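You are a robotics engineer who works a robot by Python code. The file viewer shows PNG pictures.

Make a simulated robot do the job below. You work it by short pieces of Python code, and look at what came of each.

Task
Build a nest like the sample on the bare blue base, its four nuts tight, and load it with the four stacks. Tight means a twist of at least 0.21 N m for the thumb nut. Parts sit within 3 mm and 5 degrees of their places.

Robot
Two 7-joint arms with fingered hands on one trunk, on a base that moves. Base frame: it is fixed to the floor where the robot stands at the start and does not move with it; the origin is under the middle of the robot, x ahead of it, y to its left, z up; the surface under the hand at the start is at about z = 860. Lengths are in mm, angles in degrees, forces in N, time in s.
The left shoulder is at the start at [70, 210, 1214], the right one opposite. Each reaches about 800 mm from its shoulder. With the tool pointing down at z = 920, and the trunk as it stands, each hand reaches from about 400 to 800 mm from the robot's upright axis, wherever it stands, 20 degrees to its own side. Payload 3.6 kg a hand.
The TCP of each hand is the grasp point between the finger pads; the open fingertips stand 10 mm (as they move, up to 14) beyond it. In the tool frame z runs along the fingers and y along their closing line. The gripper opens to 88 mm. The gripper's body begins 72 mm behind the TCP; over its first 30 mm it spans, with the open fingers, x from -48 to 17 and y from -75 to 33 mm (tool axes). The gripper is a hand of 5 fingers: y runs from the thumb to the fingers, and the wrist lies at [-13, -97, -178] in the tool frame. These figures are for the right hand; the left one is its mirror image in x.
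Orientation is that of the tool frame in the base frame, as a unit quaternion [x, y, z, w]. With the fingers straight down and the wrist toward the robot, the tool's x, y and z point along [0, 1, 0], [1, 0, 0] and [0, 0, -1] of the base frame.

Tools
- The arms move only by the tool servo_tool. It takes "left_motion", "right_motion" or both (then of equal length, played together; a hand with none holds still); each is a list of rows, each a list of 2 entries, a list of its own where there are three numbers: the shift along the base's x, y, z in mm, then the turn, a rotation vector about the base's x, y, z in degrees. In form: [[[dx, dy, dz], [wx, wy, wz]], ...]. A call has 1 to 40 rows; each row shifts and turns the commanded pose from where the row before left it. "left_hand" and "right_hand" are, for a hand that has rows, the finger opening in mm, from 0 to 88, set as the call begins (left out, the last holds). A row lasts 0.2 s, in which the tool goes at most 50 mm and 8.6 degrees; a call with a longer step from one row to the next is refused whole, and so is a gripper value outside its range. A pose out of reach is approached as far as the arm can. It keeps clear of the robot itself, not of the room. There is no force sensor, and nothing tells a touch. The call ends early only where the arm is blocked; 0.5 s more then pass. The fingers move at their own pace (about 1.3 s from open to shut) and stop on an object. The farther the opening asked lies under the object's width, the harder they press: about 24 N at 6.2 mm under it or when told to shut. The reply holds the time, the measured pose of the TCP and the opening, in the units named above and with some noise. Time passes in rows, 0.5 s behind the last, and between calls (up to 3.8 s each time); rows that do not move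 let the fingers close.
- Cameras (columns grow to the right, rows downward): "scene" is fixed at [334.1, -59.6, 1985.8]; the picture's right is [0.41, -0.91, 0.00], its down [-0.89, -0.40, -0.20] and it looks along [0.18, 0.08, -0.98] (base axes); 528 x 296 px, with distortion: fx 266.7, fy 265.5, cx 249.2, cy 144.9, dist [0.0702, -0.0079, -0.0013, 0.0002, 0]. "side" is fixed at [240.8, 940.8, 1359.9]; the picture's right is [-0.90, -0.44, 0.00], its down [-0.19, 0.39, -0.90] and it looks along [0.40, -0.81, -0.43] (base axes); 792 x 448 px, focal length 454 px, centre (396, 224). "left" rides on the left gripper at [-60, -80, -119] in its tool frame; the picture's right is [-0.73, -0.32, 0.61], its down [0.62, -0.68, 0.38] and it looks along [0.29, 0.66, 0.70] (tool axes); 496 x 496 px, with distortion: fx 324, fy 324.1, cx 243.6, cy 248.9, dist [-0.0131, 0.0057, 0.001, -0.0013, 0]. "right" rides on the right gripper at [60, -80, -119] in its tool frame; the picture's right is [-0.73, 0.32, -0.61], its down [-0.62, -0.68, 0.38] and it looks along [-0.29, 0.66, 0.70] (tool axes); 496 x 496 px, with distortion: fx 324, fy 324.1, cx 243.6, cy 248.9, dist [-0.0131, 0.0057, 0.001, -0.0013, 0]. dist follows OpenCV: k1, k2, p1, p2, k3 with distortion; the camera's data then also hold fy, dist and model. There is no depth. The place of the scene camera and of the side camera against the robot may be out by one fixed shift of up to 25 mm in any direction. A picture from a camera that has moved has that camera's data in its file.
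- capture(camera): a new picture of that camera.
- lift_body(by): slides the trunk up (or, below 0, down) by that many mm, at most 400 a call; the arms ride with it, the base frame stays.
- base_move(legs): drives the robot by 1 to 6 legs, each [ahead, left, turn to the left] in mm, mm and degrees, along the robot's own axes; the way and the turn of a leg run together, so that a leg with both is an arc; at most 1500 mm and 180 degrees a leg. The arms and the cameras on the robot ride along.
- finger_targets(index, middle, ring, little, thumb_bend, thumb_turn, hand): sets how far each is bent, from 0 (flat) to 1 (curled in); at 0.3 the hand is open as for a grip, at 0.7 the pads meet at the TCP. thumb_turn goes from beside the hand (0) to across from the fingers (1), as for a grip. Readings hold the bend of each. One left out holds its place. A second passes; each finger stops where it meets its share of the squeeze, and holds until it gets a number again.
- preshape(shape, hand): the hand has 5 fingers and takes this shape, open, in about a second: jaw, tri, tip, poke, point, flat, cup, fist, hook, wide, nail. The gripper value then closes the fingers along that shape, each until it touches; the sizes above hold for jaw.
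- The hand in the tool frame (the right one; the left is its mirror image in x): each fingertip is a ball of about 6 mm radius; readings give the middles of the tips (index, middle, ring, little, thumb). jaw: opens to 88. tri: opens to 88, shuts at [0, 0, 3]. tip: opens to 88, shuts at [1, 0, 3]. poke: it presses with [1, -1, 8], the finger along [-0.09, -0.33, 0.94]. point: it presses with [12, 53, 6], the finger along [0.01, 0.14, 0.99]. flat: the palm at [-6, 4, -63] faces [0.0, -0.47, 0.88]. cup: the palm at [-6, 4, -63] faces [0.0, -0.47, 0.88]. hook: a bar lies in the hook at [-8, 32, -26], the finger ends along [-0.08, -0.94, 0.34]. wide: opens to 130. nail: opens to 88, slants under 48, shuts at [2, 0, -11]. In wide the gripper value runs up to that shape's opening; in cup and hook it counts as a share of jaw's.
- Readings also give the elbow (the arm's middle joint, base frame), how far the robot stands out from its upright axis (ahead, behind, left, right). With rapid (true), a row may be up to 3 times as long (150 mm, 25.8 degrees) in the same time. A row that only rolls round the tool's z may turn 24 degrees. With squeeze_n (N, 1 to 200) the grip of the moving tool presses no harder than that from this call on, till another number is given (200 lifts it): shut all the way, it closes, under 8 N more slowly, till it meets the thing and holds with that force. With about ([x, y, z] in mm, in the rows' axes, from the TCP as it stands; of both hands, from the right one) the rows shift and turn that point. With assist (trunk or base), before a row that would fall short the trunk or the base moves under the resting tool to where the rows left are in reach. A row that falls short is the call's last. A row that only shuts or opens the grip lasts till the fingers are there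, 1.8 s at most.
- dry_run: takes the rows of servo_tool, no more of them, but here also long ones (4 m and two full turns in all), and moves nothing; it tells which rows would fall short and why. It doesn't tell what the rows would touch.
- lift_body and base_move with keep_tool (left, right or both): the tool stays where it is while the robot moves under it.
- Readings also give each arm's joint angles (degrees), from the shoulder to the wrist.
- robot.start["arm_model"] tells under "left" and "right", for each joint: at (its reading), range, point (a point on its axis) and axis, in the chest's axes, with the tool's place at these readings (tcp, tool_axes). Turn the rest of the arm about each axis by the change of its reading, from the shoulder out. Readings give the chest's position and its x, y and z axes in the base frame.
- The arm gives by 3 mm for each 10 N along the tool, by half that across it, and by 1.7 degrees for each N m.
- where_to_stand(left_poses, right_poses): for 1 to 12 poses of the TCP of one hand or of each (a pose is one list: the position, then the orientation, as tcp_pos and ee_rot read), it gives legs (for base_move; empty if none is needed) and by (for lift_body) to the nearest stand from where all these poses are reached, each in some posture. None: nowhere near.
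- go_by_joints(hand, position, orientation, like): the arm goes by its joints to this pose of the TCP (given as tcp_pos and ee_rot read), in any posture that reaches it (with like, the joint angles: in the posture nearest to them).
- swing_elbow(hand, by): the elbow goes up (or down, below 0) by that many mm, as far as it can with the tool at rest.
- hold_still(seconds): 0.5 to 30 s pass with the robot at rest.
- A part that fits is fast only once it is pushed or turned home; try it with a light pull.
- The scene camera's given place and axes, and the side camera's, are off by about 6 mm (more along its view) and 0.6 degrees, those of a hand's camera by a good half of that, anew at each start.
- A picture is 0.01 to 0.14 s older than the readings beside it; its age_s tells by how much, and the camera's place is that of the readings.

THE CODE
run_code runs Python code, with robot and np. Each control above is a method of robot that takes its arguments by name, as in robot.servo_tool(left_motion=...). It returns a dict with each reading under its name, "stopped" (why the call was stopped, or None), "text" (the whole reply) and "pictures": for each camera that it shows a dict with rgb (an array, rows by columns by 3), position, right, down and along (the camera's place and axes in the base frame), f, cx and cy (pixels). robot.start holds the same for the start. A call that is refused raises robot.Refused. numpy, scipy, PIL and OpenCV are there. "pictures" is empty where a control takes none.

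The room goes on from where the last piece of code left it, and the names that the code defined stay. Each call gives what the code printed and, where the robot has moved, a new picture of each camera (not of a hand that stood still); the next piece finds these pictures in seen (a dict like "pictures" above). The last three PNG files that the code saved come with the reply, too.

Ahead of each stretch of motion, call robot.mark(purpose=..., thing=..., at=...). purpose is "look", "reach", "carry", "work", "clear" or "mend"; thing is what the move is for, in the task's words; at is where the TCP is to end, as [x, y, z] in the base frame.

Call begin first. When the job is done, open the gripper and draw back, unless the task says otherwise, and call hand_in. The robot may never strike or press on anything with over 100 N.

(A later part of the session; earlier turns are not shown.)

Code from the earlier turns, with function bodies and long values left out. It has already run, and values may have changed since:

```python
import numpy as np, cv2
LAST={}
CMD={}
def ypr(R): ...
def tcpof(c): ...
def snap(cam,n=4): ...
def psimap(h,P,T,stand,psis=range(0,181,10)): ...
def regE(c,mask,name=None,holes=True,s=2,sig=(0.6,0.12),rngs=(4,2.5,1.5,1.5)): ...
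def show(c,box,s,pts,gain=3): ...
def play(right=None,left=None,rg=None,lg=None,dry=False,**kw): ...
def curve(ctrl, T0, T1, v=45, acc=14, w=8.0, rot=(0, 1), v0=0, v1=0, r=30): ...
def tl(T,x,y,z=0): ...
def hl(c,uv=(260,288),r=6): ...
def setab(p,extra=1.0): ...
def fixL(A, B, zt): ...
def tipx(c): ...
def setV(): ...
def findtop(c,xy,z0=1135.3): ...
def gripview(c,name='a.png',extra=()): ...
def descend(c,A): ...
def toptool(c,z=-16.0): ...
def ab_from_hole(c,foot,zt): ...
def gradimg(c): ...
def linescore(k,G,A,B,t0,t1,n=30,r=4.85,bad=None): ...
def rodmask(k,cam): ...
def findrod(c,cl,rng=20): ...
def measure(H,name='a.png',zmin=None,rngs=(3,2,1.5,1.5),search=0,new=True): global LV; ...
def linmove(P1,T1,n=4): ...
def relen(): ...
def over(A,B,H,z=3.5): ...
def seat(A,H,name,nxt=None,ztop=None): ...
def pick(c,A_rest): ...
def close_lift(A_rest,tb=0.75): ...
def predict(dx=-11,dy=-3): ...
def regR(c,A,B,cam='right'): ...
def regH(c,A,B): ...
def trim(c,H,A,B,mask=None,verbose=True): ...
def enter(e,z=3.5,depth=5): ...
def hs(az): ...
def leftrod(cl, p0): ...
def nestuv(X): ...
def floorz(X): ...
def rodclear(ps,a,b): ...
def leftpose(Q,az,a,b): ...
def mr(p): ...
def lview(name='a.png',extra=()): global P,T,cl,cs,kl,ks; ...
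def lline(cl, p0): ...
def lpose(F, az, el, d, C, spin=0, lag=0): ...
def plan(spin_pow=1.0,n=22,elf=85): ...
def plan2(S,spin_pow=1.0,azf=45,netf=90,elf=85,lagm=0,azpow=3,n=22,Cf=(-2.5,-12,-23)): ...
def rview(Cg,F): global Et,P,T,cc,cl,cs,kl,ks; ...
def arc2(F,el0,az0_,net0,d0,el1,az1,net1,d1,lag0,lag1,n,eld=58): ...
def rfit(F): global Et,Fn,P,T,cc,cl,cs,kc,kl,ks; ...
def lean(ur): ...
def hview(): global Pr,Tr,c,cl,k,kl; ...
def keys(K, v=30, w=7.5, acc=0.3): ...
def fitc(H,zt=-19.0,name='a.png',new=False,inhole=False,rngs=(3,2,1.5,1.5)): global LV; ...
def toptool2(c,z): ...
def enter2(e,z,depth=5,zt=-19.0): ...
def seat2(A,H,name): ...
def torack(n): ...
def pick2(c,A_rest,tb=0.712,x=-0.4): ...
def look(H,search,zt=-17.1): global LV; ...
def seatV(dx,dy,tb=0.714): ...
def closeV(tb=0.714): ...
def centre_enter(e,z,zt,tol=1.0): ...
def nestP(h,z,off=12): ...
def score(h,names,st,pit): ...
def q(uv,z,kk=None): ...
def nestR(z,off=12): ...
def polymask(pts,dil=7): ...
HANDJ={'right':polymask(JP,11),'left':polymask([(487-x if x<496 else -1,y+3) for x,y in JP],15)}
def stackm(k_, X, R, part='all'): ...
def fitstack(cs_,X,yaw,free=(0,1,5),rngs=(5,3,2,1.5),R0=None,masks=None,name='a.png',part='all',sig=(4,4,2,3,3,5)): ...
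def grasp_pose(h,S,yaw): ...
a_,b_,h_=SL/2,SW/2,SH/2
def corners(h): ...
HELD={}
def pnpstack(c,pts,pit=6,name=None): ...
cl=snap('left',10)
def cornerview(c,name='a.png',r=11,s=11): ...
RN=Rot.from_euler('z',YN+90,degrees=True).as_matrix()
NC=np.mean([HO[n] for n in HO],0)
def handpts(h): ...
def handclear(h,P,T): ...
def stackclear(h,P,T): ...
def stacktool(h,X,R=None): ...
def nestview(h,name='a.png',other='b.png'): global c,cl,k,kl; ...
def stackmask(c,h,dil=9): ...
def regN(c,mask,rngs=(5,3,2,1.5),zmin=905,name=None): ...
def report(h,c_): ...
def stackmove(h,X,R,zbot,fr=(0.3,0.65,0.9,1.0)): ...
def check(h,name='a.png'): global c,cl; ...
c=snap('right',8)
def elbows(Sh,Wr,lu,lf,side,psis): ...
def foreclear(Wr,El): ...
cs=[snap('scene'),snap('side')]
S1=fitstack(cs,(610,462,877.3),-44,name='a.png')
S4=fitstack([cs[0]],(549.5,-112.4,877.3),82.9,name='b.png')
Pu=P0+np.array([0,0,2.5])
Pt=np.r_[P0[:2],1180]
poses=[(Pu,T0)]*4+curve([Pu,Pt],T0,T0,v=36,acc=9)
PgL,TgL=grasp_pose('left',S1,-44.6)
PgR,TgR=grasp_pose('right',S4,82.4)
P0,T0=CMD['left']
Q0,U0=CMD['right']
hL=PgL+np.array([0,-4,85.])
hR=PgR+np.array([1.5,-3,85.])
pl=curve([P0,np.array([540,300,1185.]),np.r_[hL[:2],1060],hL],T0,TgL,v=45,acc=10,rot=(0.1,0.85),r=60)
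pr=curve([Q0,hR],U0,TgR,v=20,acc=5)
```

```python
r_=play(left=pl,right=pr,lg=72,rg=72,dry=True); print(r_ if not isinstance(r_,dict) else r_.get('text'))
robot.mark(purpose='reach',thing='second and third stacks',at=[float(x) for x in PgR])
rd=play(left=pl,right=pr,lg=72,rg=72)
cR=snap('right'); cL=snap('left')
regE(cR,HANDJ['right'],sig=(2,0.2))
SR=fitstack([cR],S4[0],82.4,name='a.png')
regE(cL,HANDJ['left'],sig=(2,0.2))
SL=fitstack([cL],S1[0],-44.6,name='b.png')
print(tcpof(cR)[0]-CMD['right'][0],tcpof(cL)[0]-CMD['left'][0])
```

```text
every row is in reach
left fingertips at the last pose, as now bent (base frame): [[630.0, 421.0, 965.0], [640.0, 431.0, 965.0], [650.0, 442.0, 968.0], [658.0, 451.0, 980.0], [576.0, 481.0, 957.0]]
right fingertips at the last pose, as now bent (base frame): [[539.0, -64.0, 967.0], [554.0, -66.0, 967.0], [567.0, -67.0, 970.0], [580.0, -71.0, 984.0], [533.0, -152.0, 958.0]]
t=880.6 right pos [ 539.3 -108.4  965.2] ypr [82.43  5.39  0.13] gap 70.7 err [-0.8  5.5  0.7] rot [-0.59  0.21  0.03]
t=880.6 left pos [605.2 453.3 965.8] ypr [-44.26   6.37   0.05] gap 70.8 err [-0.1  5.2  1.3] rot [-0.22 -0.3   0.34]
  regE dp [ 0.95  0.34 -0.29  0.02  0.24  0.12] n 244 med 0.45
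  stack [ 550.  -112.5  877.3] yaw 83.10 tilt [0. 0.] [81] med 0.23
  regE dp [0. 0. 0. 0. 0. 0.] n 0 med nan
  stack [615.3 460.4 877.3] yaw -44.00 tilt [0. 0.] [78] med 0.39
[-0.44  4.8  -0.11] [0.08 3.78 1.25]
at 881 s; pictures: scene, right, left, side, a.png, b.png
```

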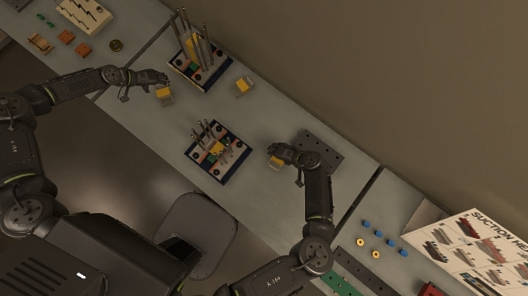

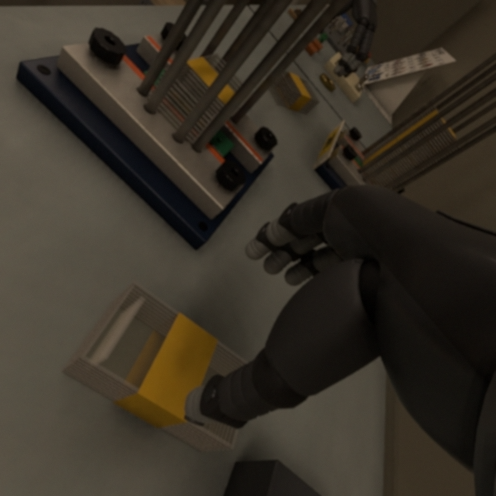

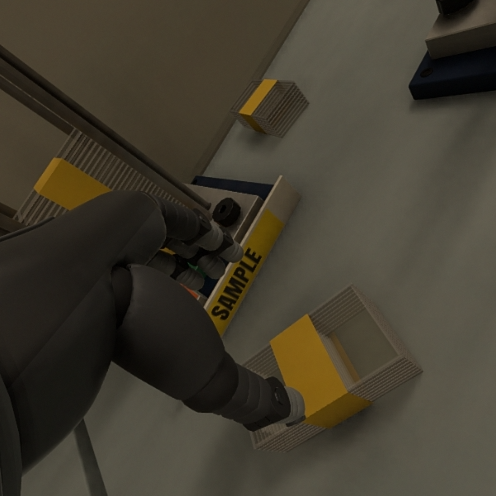

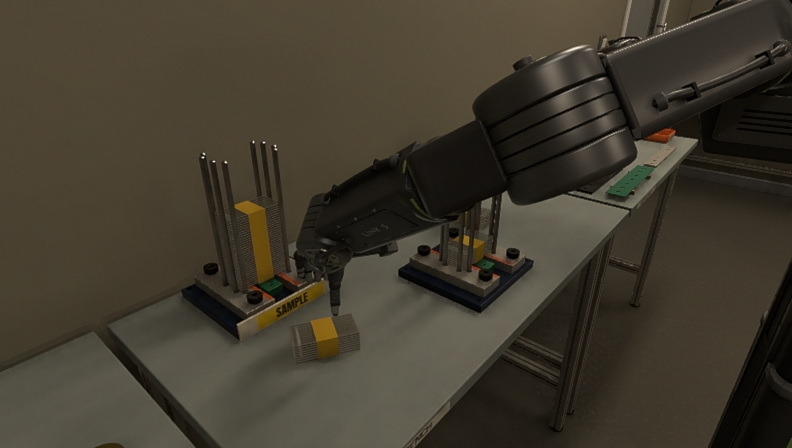

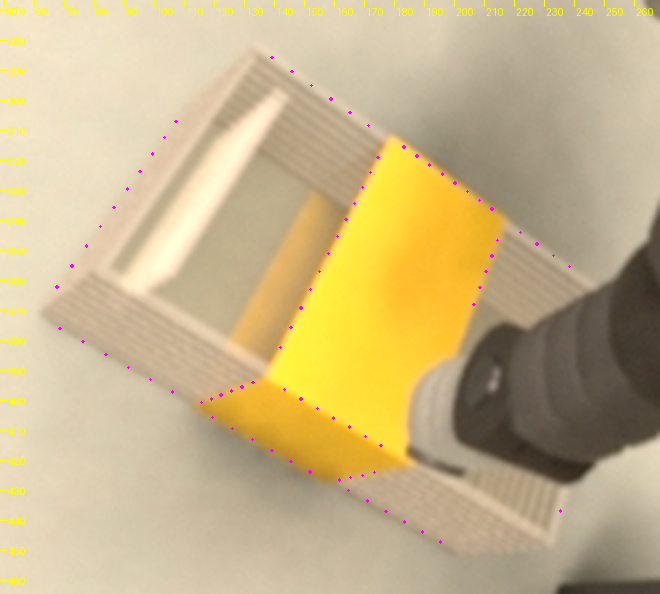

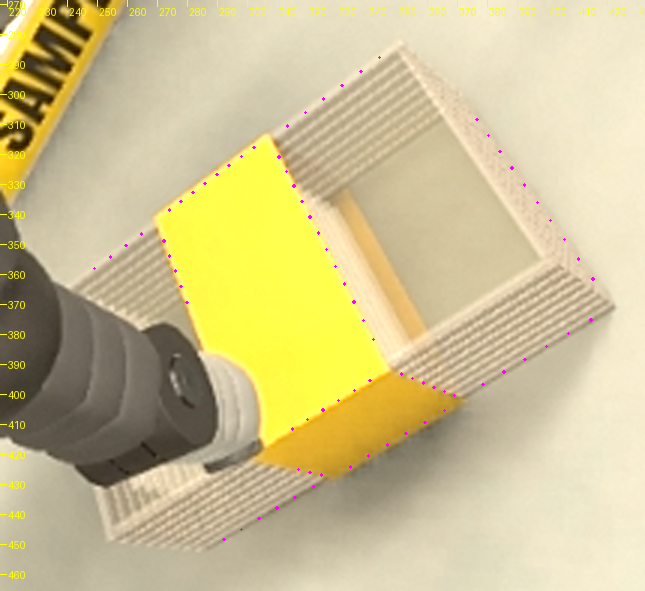

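```python
offR=tcpof(cR)[0]-CMD['right'][0]; offL=tcpof(cL)[0]-CMD['left'][0]
print(ypr(tcpof(cR)[1]),ypr(tcpof(cL)[1]))
PgR,TgR=grasp_pose('right',SR,83.1); PgL,TgL=grasp_pose('left',SL,-44.3)
pr=curve([CMD['right'][0],PgR-offR],CMD['right'][1],TgR,v=22,acc=7)
pl=curve([CMD['left'][0],PgL-offL],CMD['left'][1],TgL,v=22,acc=7)
print(PgR,PgL,len(pr),len(pl))
robot.mark(purpose='reach',thing='second and third stacks',at=[float(x) for x in PgL])
rd=play(left=pl,right=pr)
```

```text
[82.62  5.32  0.29] [-44.27   6.41   0.18]
[ 538.63 -111.08  879.5 ] [607.31 452.22 879.5 ] 7 7
t=882.4 right pos [ 538.1 -110.2  880.5] ypr [83.23  5.96  0.12] gap 70.7 err [-1.   5.7  0.9] rot [-0.02  0.13  0.13]
t=882.4 left pos [605.6 452.8 878.3] ypr [-44.     6.56   0.2 ] gap 70.8 err [-1.6  4.4  0.1] rot [-0.25 -0.55  0.3 ]
at 882 s; pictures: scene, right, left, side
```

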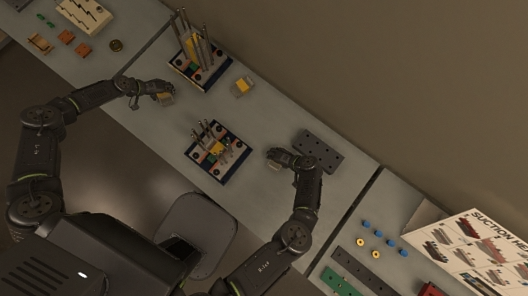

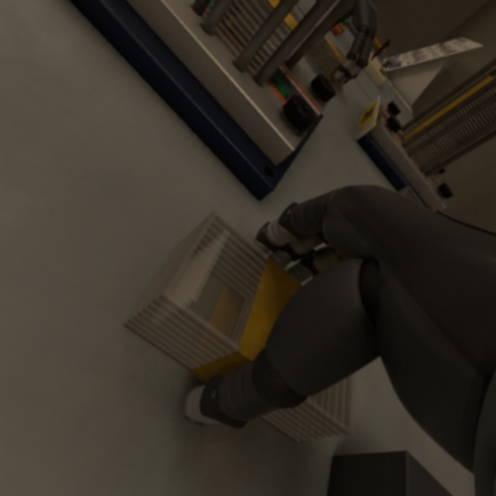

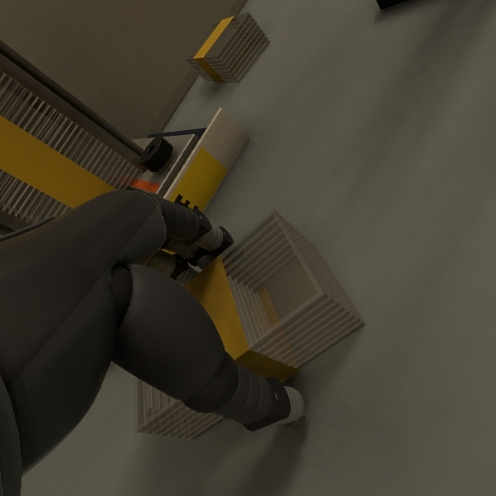

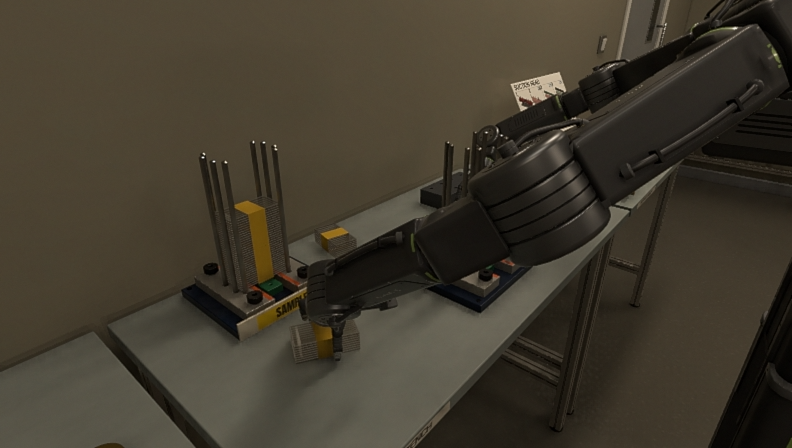

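```python
PL,TL=CMD['left']; PR,TR=CMD['right']
dz=[0,0,0,0,0,3,10,19,25]
robot.mark(purpose='carry',thing='second and third stacks',at=[477.,117.,953.])
rd=play(left=[(PL+np.array([0,0,d]),TL) for d in dz],right=[(PR+np.array([0,0,d]),TR) for d in dz],lg=0,rg=0,squeeze_n=15)
cR=snap('right'); cL=snap('left')
print(LAST['rd']['left_fingertips'],LAST['rd']['right_fingertips'])
print(HELD.keys())
cornerview(cL,'a.png')
show(cL,(125,195,385,470),4,[],3).save('b.png') if hasattr(show(cL,(125,195,385,470),4,[],3),'save') else print(type(show(cL,(125,195,385,470),4,[],3)))
```

```text
t=885.3 right pos [ 539.2 -111.4  904.5] ypr [83.23  5.62  0.1 ] gap 49.3 err [ 0.1  4.5 -0.1] rot [-0.36  0.15  0.13]
t=885.3 left pos [606.3 453.2 902.6] ypr [-44.     6.41   0.14] gap 47.0 err [-0.9  4.8 -0.6] rot [-0.19 -0.4   0.3 ]
[[-5.7, 30.8, 4.9], [9.2, 28.8, 2.6], [23.2, 29.7, 0.1], [34.1, 29.5, -10.5], [-1.7, -33.2, 2.4]] [[5.4, 28.3, 2.6], [-10.2, 28.5, 2.4], [-22.9, 27.1, -0.1], [-34.4, 28.9, -10.6], [1.1, -34.9, 2.8]]
dict_keys(['left'])
at 885 s; pictures: scene, right, left, side, a.png, b.png
```

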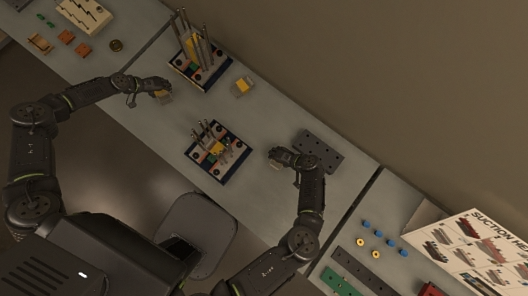

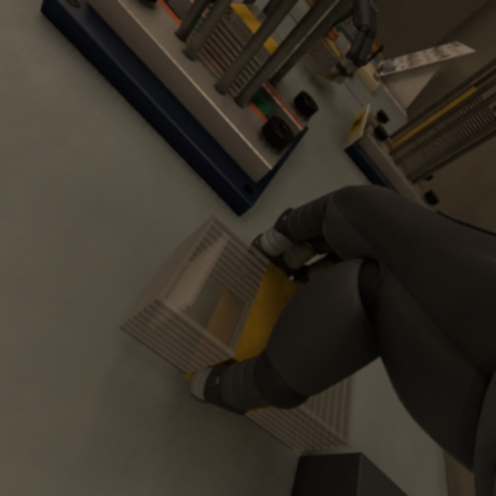

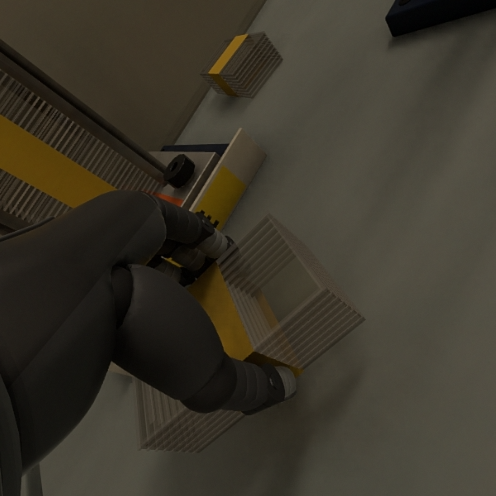

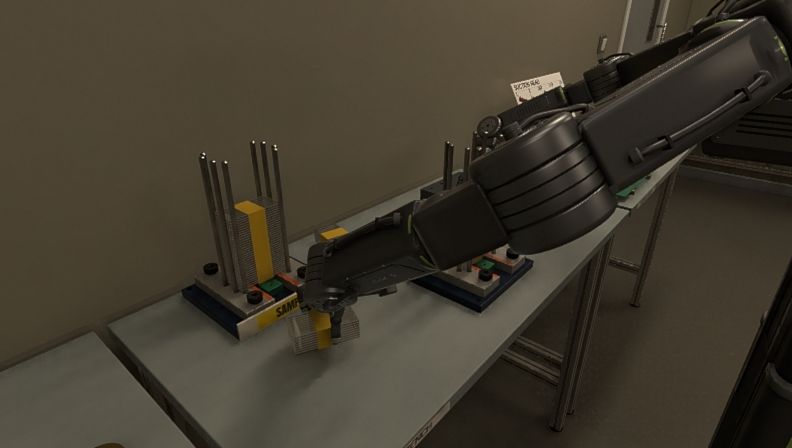

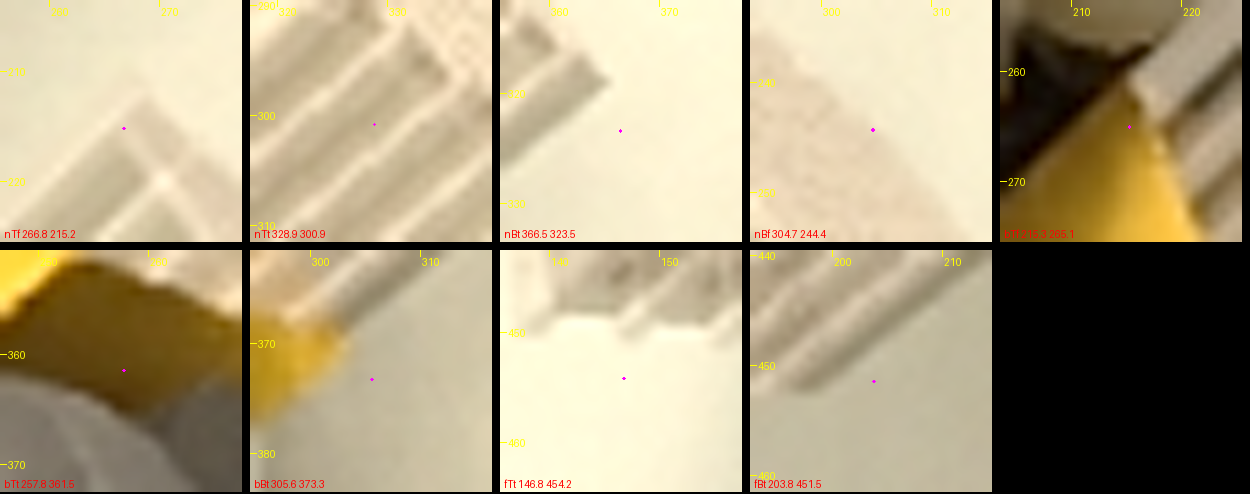

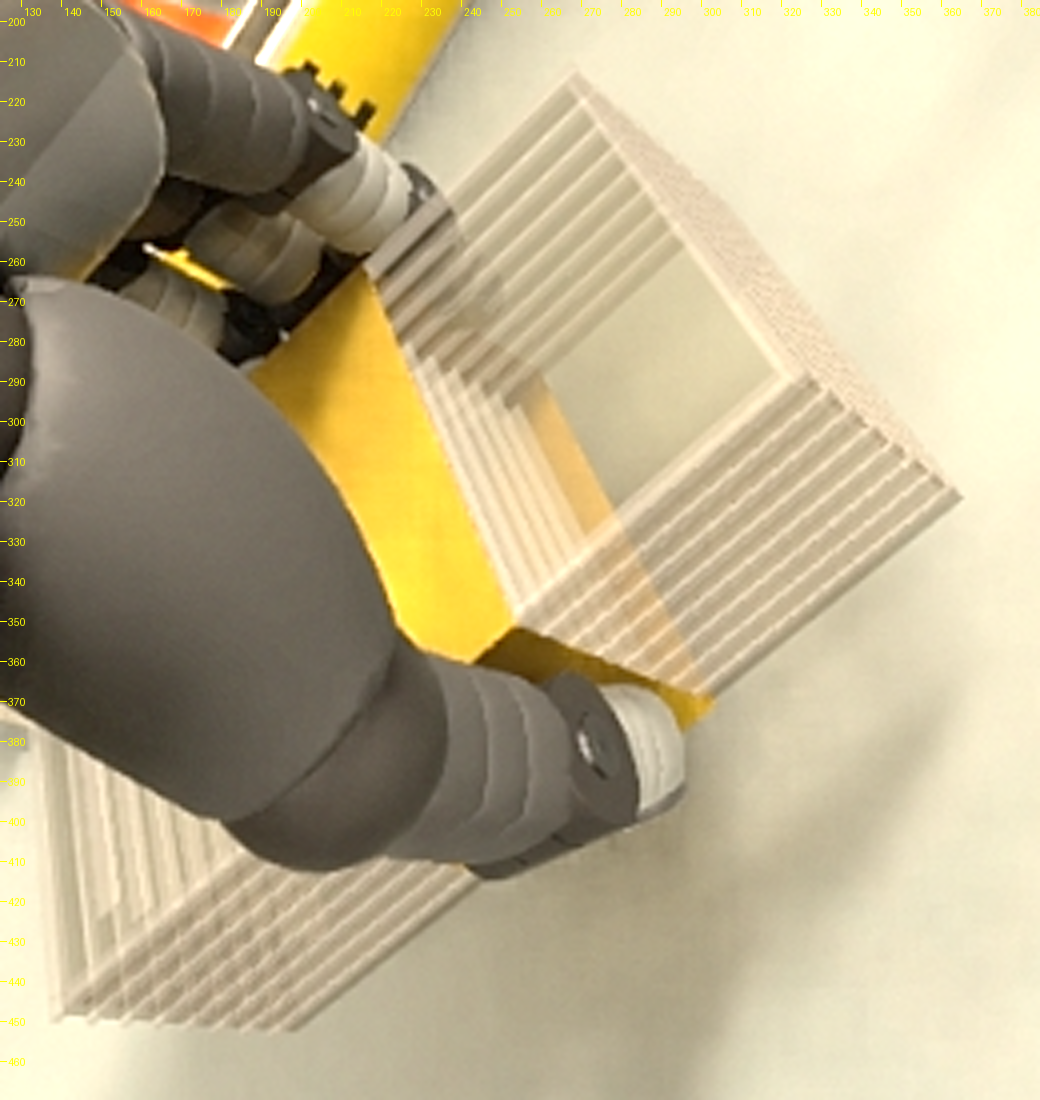

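```python
H_old=HELD['left']
pnpstack(cL,dict(nTf=(268.7,211.9),nTt=(326.3,287.2),nBt=(365.3,318.7),bTf=(215.0,260.5),bTt=(253.5,351.0),bBt=(303.8,370.0),fTt=(138.3,450.2),fBt=(198.3,452.5)))
print(H_old[0],HELD['left'][0])
cornerview(cL,'a.png')
show(cR,(105,195,365,470),4,[],3).save('b.png')
Pn,Tn=stacktool('left',np.r_[NC[:2],1147+17.25+12]); print(Pn,ypr(Tn))
```

```text
in tool [11.34 -2.53 -0.12] rot [-0.36  0.07  4.79] res 1.23 0.6 | world [611.7 463.  902.8] yaw -39.11 tilt [-0.51  0.55]
[12.51 -3.5   2.23] [11.34 -2.53 -0.12]
[ 474.94  119.09 1176.37] [-19.09   5.64   0.06]
at 885 s; pictures: a.png, b.png
```

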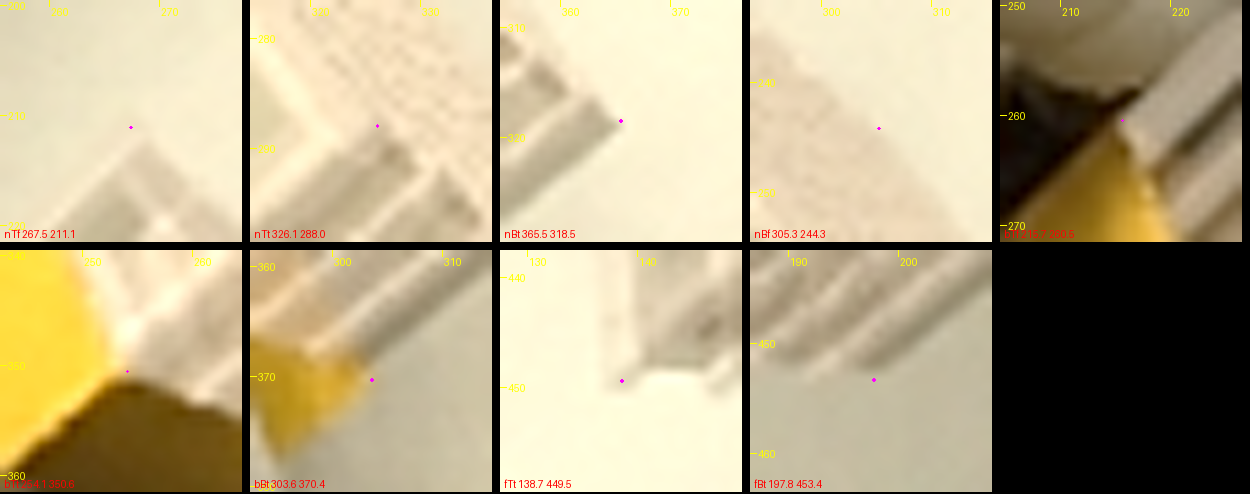

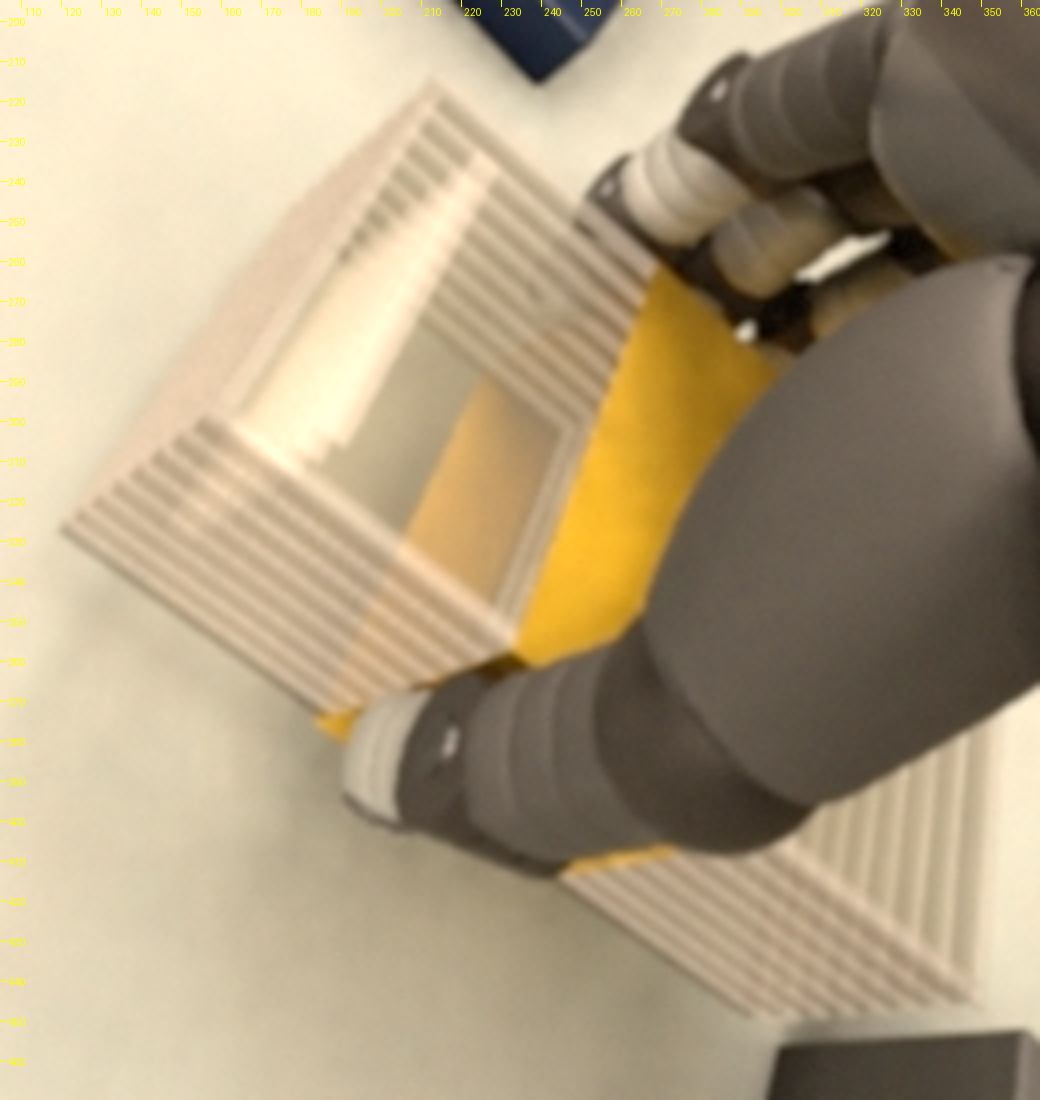

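```python
pnpstack(cR,dict(nTf=(213.8,214.0),nTt=(156.0,295.5),nBt=(119.3,326.7),bTf=(269.0,261.0),bTt=(233.0,357.5),bBt=(183.0,375.0),fTt=(351.0,446.0),fBt=(292.0,449.5)))
cornerview(cR,'a.png')
for h in ('left','right'):
    for zb in (1159,1100,1050,1000,969,933):
        Pn,Tn=stacktool(h,np.r_[NC[:2],zb+17.25])
        print(h,zb,Pn.round(1),ypr(Tn),handclear(h,Pn,Tn))
Pn,Tn=stacktool('left',np.r_[NC[:2],933+17.25])
print(psimap('left',Pn,Tn,(20,150,-7,135)))
import dis
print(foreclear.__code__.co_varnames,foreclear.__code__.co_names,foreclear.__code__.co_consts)
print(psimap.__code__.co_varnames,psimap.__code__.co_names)
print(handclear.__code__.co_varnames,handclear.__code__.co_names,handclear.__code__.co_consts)
```

```text
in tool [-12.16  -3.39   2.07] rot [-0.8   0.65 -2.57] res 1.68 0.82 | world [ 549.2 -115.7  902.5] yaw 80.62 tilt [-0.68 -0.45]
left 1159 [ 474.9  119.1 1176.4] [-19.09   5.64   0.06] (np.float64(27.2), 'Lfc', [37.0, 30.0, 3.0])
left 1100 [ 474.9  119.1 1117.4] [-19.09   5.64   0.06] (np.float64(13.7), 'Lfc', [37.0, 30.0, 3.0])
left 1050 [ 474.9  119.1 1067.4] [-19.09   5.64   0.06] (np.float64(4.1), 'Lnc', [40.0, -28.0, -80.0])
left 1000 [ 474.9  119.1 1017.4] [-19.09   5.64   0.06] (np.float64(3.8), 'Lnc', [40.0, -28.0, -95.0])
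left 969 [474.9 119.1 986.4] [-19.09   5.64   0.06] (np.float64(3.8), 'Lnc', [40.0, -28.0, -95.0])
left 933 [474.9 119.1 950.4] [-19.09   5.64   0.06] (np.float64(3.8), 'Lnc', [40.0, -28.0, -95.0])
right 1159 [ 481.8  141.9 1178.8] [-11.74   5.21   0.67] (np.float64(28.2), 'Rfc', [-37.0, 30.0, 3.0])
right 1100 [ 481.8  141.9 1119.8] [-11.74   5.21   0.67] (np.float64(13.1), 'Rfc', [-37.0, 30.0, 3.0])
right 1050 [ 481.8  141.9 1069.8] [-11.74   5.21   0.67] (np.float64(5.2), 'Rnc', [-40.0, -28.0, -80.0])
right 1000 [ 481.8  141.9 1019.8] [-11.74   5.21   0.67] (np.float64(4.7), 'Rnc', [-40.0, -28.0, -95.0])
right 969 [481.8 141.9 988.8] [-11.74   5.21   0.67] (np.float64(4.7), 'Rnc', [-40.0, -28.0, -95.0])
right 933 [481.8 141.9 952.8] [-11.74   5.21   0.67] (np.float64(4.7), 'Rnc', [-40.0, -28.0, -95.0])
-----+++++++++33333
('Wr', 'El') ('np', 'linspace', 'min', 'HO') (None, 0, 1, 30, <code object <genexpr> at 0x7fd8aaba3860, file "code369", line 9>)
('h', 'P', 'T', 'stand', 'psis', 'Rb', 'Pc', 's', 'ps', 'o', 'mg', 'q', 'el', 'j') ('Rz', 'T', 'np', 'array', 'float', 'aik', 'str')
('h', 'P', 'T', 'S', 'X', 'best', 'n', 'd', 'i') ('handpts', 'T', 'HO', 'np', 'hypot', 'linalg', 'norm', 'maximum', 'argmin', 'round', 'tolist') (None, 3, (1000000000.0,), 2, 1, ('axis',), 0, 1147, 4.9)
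at 885 s; pictures: a.png
```

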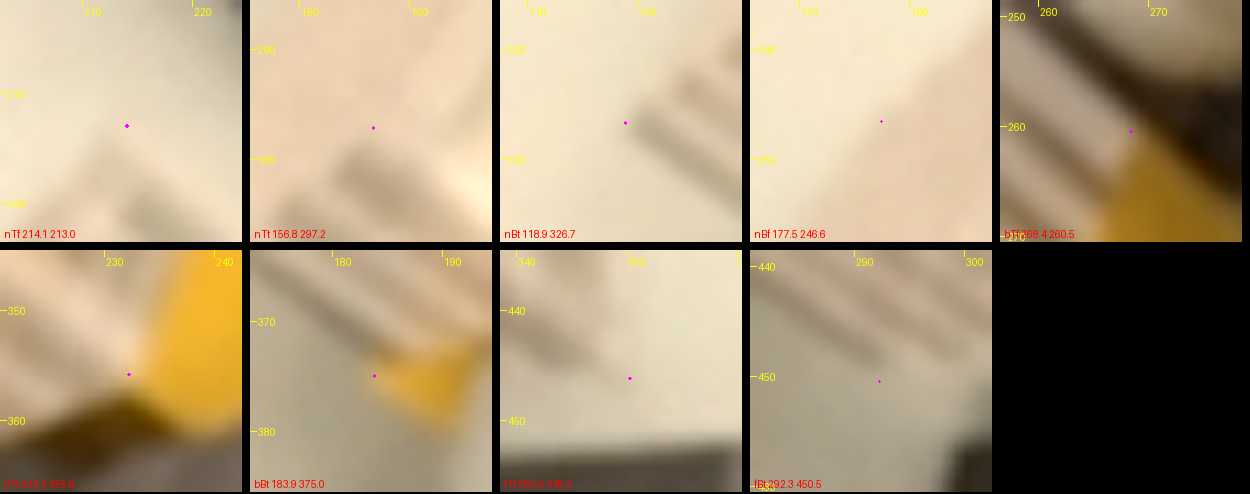

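```python
from scipy.spatial.transform import Rotation as Rot
def RNt(ru=0,rz=0,rv=0,base=None):
    B=RN if base is None else base
    U=-RN[:,1];V=RN[:,0]
    return Rot.from_rotvec(np.radians(ru*U+rv*V+rz*np.array([0,0,1.]))).as_matrix()@B
for ru in (-1.2,0,1.2):
  for rz in (0,0.6):
    Pn,Tn=stacktool('left',np.r_[NC[:2],933+17.25],RNt(ru,rz))
    print(ru,rz,Pn.round(1),ypr(Tn),handclear('left',Pn,Tn),stackclear('left',Pn,Tn))
print(handpts('left').round(0) if callable(handpts) else handpts)
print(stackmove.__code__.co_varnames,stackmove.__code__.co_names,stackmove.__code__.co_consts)
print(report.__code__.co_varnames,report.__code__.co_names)
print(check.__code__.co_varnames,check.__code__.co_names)
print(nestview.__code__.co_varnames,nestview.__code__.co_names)
```

```text
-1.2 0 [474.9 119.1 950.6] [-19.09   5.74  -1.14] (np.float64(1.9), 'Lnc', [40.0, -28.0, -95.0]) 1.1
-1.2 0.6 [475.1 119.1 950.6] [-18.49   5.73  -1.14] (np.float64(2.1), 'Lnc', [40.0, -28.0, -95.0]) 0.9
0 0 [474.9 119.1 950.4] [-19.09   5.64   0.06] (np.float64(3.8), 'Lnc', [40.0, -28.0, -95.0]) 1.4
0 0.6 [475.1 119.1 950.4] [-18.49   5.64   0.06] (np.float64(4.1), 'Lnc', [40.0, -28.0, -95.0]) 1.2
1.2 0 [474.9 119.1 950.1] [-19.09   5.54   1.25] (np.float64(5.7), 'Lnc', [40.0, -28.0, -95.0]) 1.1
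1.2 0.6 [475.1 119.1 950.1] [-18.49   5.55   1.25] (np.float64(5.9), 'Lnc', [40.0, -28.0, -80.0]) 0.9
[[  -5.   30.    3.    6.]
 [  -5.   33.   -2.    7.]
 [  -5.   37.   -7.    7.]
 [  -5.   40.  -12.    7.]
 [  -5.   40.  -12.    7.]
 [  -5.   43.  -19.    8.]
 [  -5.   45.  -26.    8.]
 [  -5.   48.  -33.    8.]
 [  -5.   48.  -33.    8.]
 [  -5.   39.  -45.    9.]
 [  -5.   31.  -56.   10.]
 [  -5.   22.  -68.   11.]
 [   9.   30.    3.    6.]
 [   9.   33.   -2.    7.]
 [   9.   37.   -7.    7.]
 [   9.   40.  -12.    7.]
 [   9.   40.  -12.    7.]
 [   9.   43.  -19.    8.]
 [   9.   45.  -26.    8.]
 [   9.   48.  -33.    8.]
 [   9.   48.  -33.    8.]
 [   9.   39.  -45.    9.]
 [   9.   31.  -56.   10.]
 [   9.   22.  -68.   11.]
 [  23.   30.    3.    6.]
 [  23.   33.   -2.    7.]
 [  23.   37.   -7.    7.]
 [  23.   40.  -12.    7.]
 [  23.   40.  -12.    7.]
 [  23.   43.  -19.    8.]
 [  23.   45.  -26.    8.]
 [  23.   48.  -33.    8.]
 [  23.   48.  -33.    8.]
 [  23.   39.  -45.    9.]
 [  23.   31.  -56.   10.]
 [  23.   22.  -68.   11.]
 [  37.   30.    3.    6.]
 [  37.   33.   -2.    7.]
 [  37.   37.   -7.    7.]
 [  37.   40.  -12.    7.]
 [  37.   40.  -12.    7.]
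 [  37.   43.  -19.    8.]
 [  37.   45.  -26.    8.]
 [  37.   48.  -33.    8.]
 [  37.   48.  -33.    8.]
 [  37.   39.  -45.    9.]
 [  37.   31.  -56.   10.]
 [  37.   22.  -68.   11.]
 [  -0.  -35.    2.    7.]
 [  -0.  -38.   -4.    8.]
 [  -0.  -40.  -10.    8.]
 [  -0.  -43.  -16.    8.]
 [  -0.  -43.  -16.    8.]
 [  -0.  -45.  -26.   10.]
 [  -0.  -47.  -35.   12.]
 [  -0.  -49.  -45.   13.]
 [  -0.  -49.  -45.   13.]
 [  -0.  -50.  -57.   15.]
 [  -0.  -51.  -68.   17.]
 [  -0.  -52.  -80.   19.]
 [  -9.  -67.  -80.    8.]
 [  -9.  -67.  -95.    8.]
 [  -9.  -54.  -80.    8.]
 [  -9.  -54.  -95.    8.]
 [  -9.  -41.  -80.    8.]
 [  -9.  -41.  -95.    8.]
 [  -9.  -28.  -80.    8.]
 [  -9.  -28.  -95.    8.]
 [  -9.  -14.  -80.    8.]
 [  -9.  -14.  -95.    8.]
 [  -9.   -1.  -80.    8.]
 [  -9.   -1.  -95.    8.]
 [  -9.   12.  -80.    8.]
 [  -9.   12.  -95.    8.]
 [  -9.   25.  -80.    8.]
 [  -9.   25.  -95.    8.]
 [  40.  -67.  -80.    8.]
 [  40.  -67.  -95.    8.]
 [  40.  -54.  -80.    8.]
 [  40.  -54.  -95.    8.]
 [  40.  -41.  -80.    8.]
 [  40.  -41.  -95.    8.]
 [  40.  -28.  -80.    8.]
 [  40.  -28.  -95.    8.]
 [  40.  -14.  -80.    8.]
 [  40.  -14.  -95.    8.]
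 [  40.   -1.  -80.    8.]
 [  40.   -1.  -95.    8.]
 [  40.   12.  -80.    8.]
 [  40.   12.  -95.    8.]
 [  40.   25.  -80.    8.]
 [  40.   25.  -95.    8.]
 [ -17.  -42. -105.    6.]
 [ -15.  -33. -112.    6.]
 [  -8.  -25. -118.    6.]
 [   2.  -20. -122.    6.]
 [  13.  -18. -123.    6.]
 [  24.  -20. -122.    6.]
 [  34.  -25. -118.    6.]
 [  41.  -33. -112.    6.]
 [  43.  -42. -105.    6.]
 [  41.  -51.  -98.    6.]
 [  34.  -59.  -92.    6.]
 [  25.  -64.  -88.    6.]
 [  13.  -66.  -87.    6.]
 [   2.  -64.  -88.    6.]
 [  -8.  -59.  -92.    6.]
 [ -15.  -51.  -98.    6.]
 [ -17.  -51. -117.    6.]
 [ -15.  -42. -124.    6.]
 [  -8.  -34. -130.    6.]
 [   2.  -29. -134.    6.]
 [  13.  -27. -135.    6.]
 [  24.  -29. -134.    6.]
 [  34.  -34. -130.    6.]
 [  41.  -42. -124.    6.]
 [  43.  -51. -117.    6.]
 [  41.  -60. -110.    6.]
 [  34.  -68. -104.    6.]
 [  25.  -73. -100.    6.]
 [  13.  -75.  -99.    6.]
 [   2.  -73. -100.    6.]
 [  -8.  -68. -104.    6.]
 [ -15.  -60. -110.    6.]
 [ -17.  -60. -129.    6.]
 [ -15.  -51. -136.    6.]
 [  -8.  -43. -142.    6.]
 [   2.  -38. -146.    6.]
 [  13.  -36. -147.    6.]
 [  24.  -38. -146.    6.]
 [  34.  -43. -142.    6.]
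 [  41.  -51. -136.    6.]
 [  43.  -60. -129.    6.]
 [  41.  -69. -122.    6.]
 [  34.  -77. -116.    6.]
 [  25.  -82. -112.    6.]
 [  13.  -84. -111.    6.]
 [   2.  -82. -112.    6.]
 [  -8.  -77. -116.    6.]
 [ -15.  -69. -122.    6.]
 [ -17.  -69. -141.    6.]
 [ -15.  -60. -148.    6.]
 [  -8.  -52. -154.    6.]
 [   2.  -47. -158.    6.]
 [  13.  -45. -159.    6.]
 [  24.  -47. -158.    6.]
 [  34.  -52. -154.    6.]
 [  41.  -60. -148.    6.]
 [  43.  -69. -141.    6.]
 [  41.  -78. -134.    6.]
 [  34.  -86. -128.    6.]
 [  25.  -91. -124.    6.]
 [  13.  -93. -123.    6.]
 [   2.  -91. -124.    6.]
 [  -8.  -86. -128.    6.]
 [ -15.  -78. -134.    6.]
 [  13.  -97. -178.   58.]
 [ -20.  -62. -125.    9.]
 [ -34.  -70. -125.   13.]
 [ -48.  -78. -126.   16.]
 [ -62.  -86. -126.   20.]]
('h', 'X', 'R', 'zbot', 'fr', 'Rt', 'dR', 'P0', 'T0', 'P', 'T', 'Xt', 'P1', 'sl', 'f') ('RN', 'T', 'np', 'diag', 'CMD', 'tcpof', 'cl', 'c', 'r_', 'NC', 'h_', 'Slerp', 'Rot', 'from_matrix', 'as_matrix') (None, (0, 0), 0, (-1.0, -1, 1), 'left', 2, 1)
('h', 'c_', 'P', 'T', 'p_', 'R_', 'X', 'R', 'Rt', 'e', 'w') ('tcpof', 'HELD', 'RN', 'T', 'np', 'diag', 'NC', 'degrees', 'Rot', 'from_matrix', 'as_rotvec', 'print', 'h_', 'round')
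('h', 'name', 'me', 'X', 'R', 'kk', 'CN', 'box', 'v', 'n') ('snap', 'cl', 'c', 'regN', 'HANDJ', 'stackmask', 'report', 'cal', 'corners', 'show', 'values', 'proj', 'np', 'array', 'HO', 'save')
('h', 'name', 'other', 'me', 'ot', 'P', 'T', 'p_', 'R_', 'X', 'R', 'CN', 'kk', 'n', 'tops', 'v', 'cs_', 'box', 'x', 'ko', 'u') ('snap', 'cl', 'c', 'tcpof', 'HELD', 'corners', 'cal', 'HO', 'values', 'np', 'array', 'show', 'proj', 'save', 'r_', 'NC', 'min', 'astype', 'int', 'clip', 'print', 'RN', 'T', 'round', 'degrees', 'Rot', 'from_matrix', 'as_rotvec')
at 885 s; pictures: none, as the robot has not moved
```

```python
from scipy.spatial.transform import Slerp
def stackmove2(h,X,R,zbot,Rt,dv=0,du=0):
    """commanded end pose that brings the held stack (measured X,R) to the pocket axis"""
    P0,T0=CMD[h]
    c_=cl if h=='left' else c
    P,T=tcpof(c_)
    dR=Rt@R.T
    Xt=np.r_[NC[:2],zbot+17.25]+RN[:,0]*dv-RN[:,1]*du
    P1=Xt+dR@(P-X)
    return P0+(P1-P), dR@T0
def steps(h,P1,T1,fr=(0.3,0.65,0.9,1.0)):
    P0,T0=CMD[h]; sl=Slerp([0,1],Rot.from_matrix([T0,T1]))
    return [(P0+(P1-P0)*f,sl(f).as_matrix()) for f in fr]
print(h_)
RtL=RNt(1.0,0.3)
Pn,Tn=stacktool('left',np.r_[NC[:2],1147+17.25+12],RtL)
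off=np.array([0,5.2,0.8])
P0,T0=CMD['left']
# orientation offset between command and reading of the left arm
dT=Rot.from_rotvec(np.radians([-0.1,-0.4,0.6])).as_matrix()
Tc=dT.T@Tn
E=Pn-off
pl=curve([P0,P0+np.array([-10,-20,120.]),np.array([550,310,1200.]),np.r_[E[:2],1197],E],T0,Tc,v=45,acc=10,rot=(0.15,0.85),r=50)
print(len(pl)); print(play(left=pl,dry=True))
print([(round(float(handclear('left',p+off,t)[0])),round(float(stackclear('left',p+off,t)))) for p,t in pl])
print(np.array([p for p,t in pl]).round(0))
```

```text
17.25
17
every row is in reach
left fingertips at the last pose, as now bent (base frame): [[501.0, 104.0, 1173.0], [505.0, 118.0, 1175.0], [509.0, 131.0, 1178.0], [513.0, 142.0, 1188.0], [443.0, 129.0, 1169.0]]
[(254, 235), (251, 232), (246, 227), (239, 221), (228, 208), (206, 187), (186, 163), (164, 139), (144, 115), (119, 87), (87, 53), (56, 30), (36, 29), (38, 29), (37, 25), (32, 14), (28, 8)]
[[ 607.  447.  910.]
 [ 605.  445.  926.]
 [ 603.  441.  951.]
 [ 600.  434.  985.]
 [ 595.  422. 1026.]
 [ 587.  402. 1063.]
 [ 577.  379. 1097.]
 [ 568.  356. 1132.]
 [ 559.  332. 1166.]
 [ 546.  301. 1192.]
 [ 531.  262. 1199.]
 [ 516.  222. 1199.]
 [ 501.  182. 1198.]
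 [ 488.  149. 1197.]
 [ 479.  126. 1192.]
 [ 475.  115. 1182.]
 [ 475.  114. 1175.]]
at 885 s; pictures: scene, side
```

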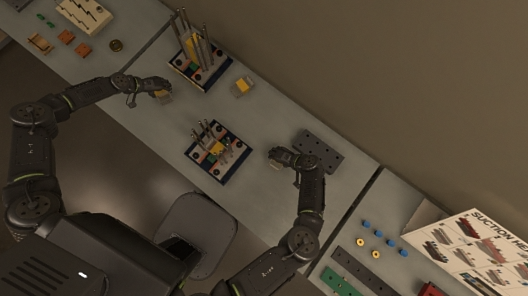

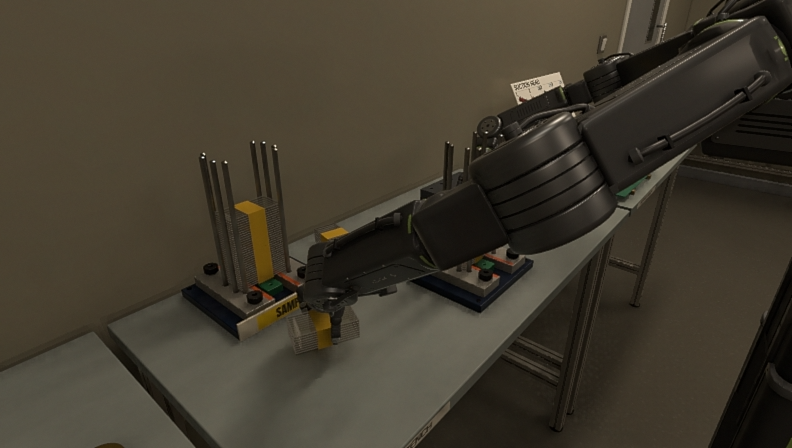

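```python
robot.mark(purpose='carry',thing='second stack',at=[475.,119.,950.])
rd=play(left=pl)
cl=snap('left')
cornerview(cl,'b.png')
regN(cl,HANDJ['left']|stackmask(cl,'left'),name='a.png')
X,R=report('left',cl)
```

```text
t=889.8 left pos [ 472.6  120.1 1174.4] ypr [-18.95   5.6    0.93] gap 46.6 err [-2.4  6.2 -1. ] rot [-0.23 -0.4   0.44]
  regN [-0.74 -0.35  0.45 -0.    0.06 -0.38] 211 med 0.40
  stack vs pocket: v -0.91  u -3.04  bottom over rod tops 11.1  rot(v,-u,z) [-0.08 -0.97 -0.24]
at 890 s; pictures: scene, left, side, b.png
```

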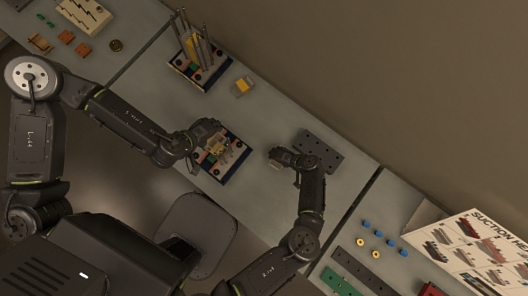

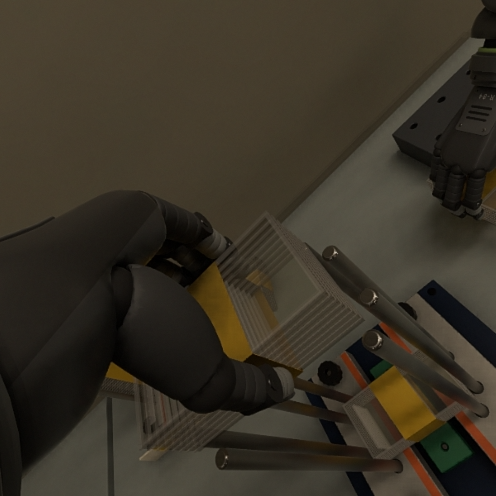

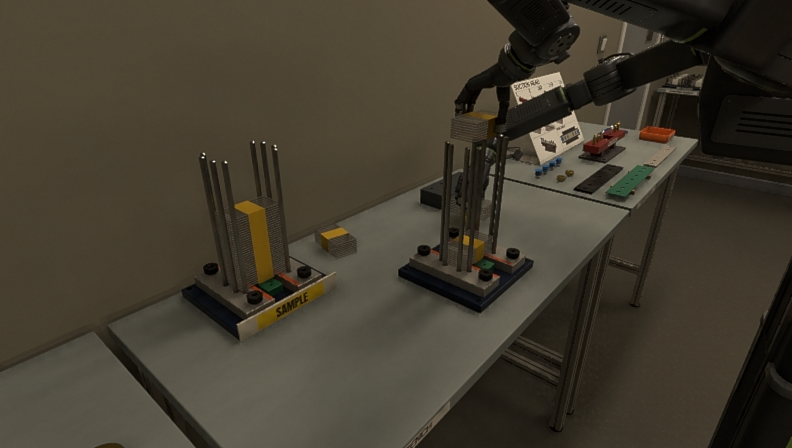

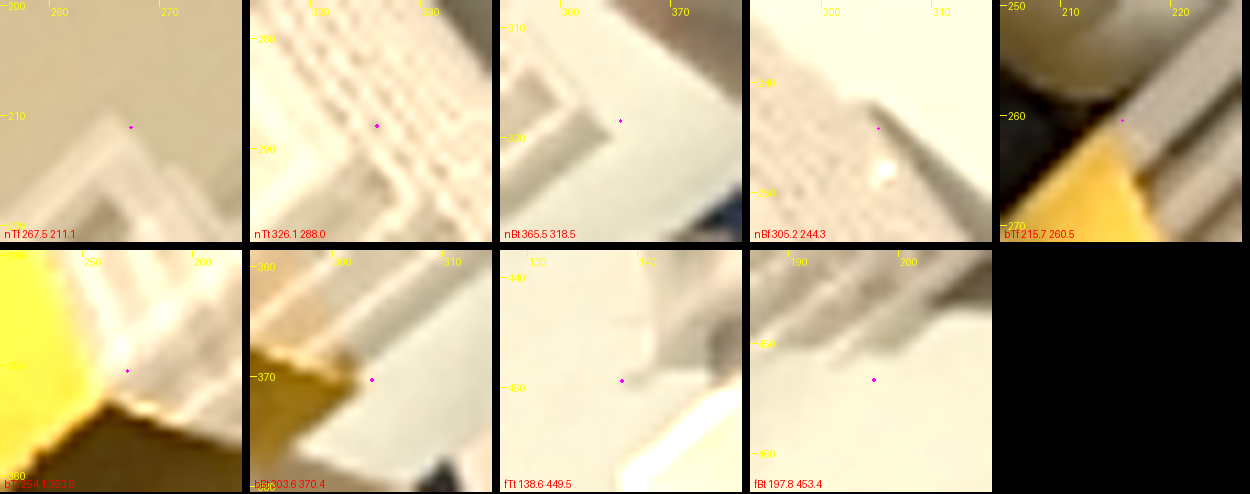

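```python
show(cl,(125,195,385,470),4,[],3).save('b.png')
pnpstack(cl,dict(nTf=(265.8,209.8),nBt=(364.8,319.7),bTf=(214.2,260.8),bTt=(252.4,353.3),bBt=(302.7,369.8),fTt=(139.3,449.8),fBt=(199.5,451.3)))
cornerview(cl,'a.png')
X,R=report('left',cl)
```

```text
in tool [11.46 -2.56 -0.55] rot [-1.45  1.34  3.85] res 0.68 0.37 | world [ 473.1  130.6 1175.8] yaw -15.49 tilt [-0.98  0.62]
  stack vs pocket: v -0.78  u -3.10  bottom over rod tops 11.5  rot(v,-u,z) [-1.11  0.34 -1.18]
at 890 s; pictures: b.png, a.png
```

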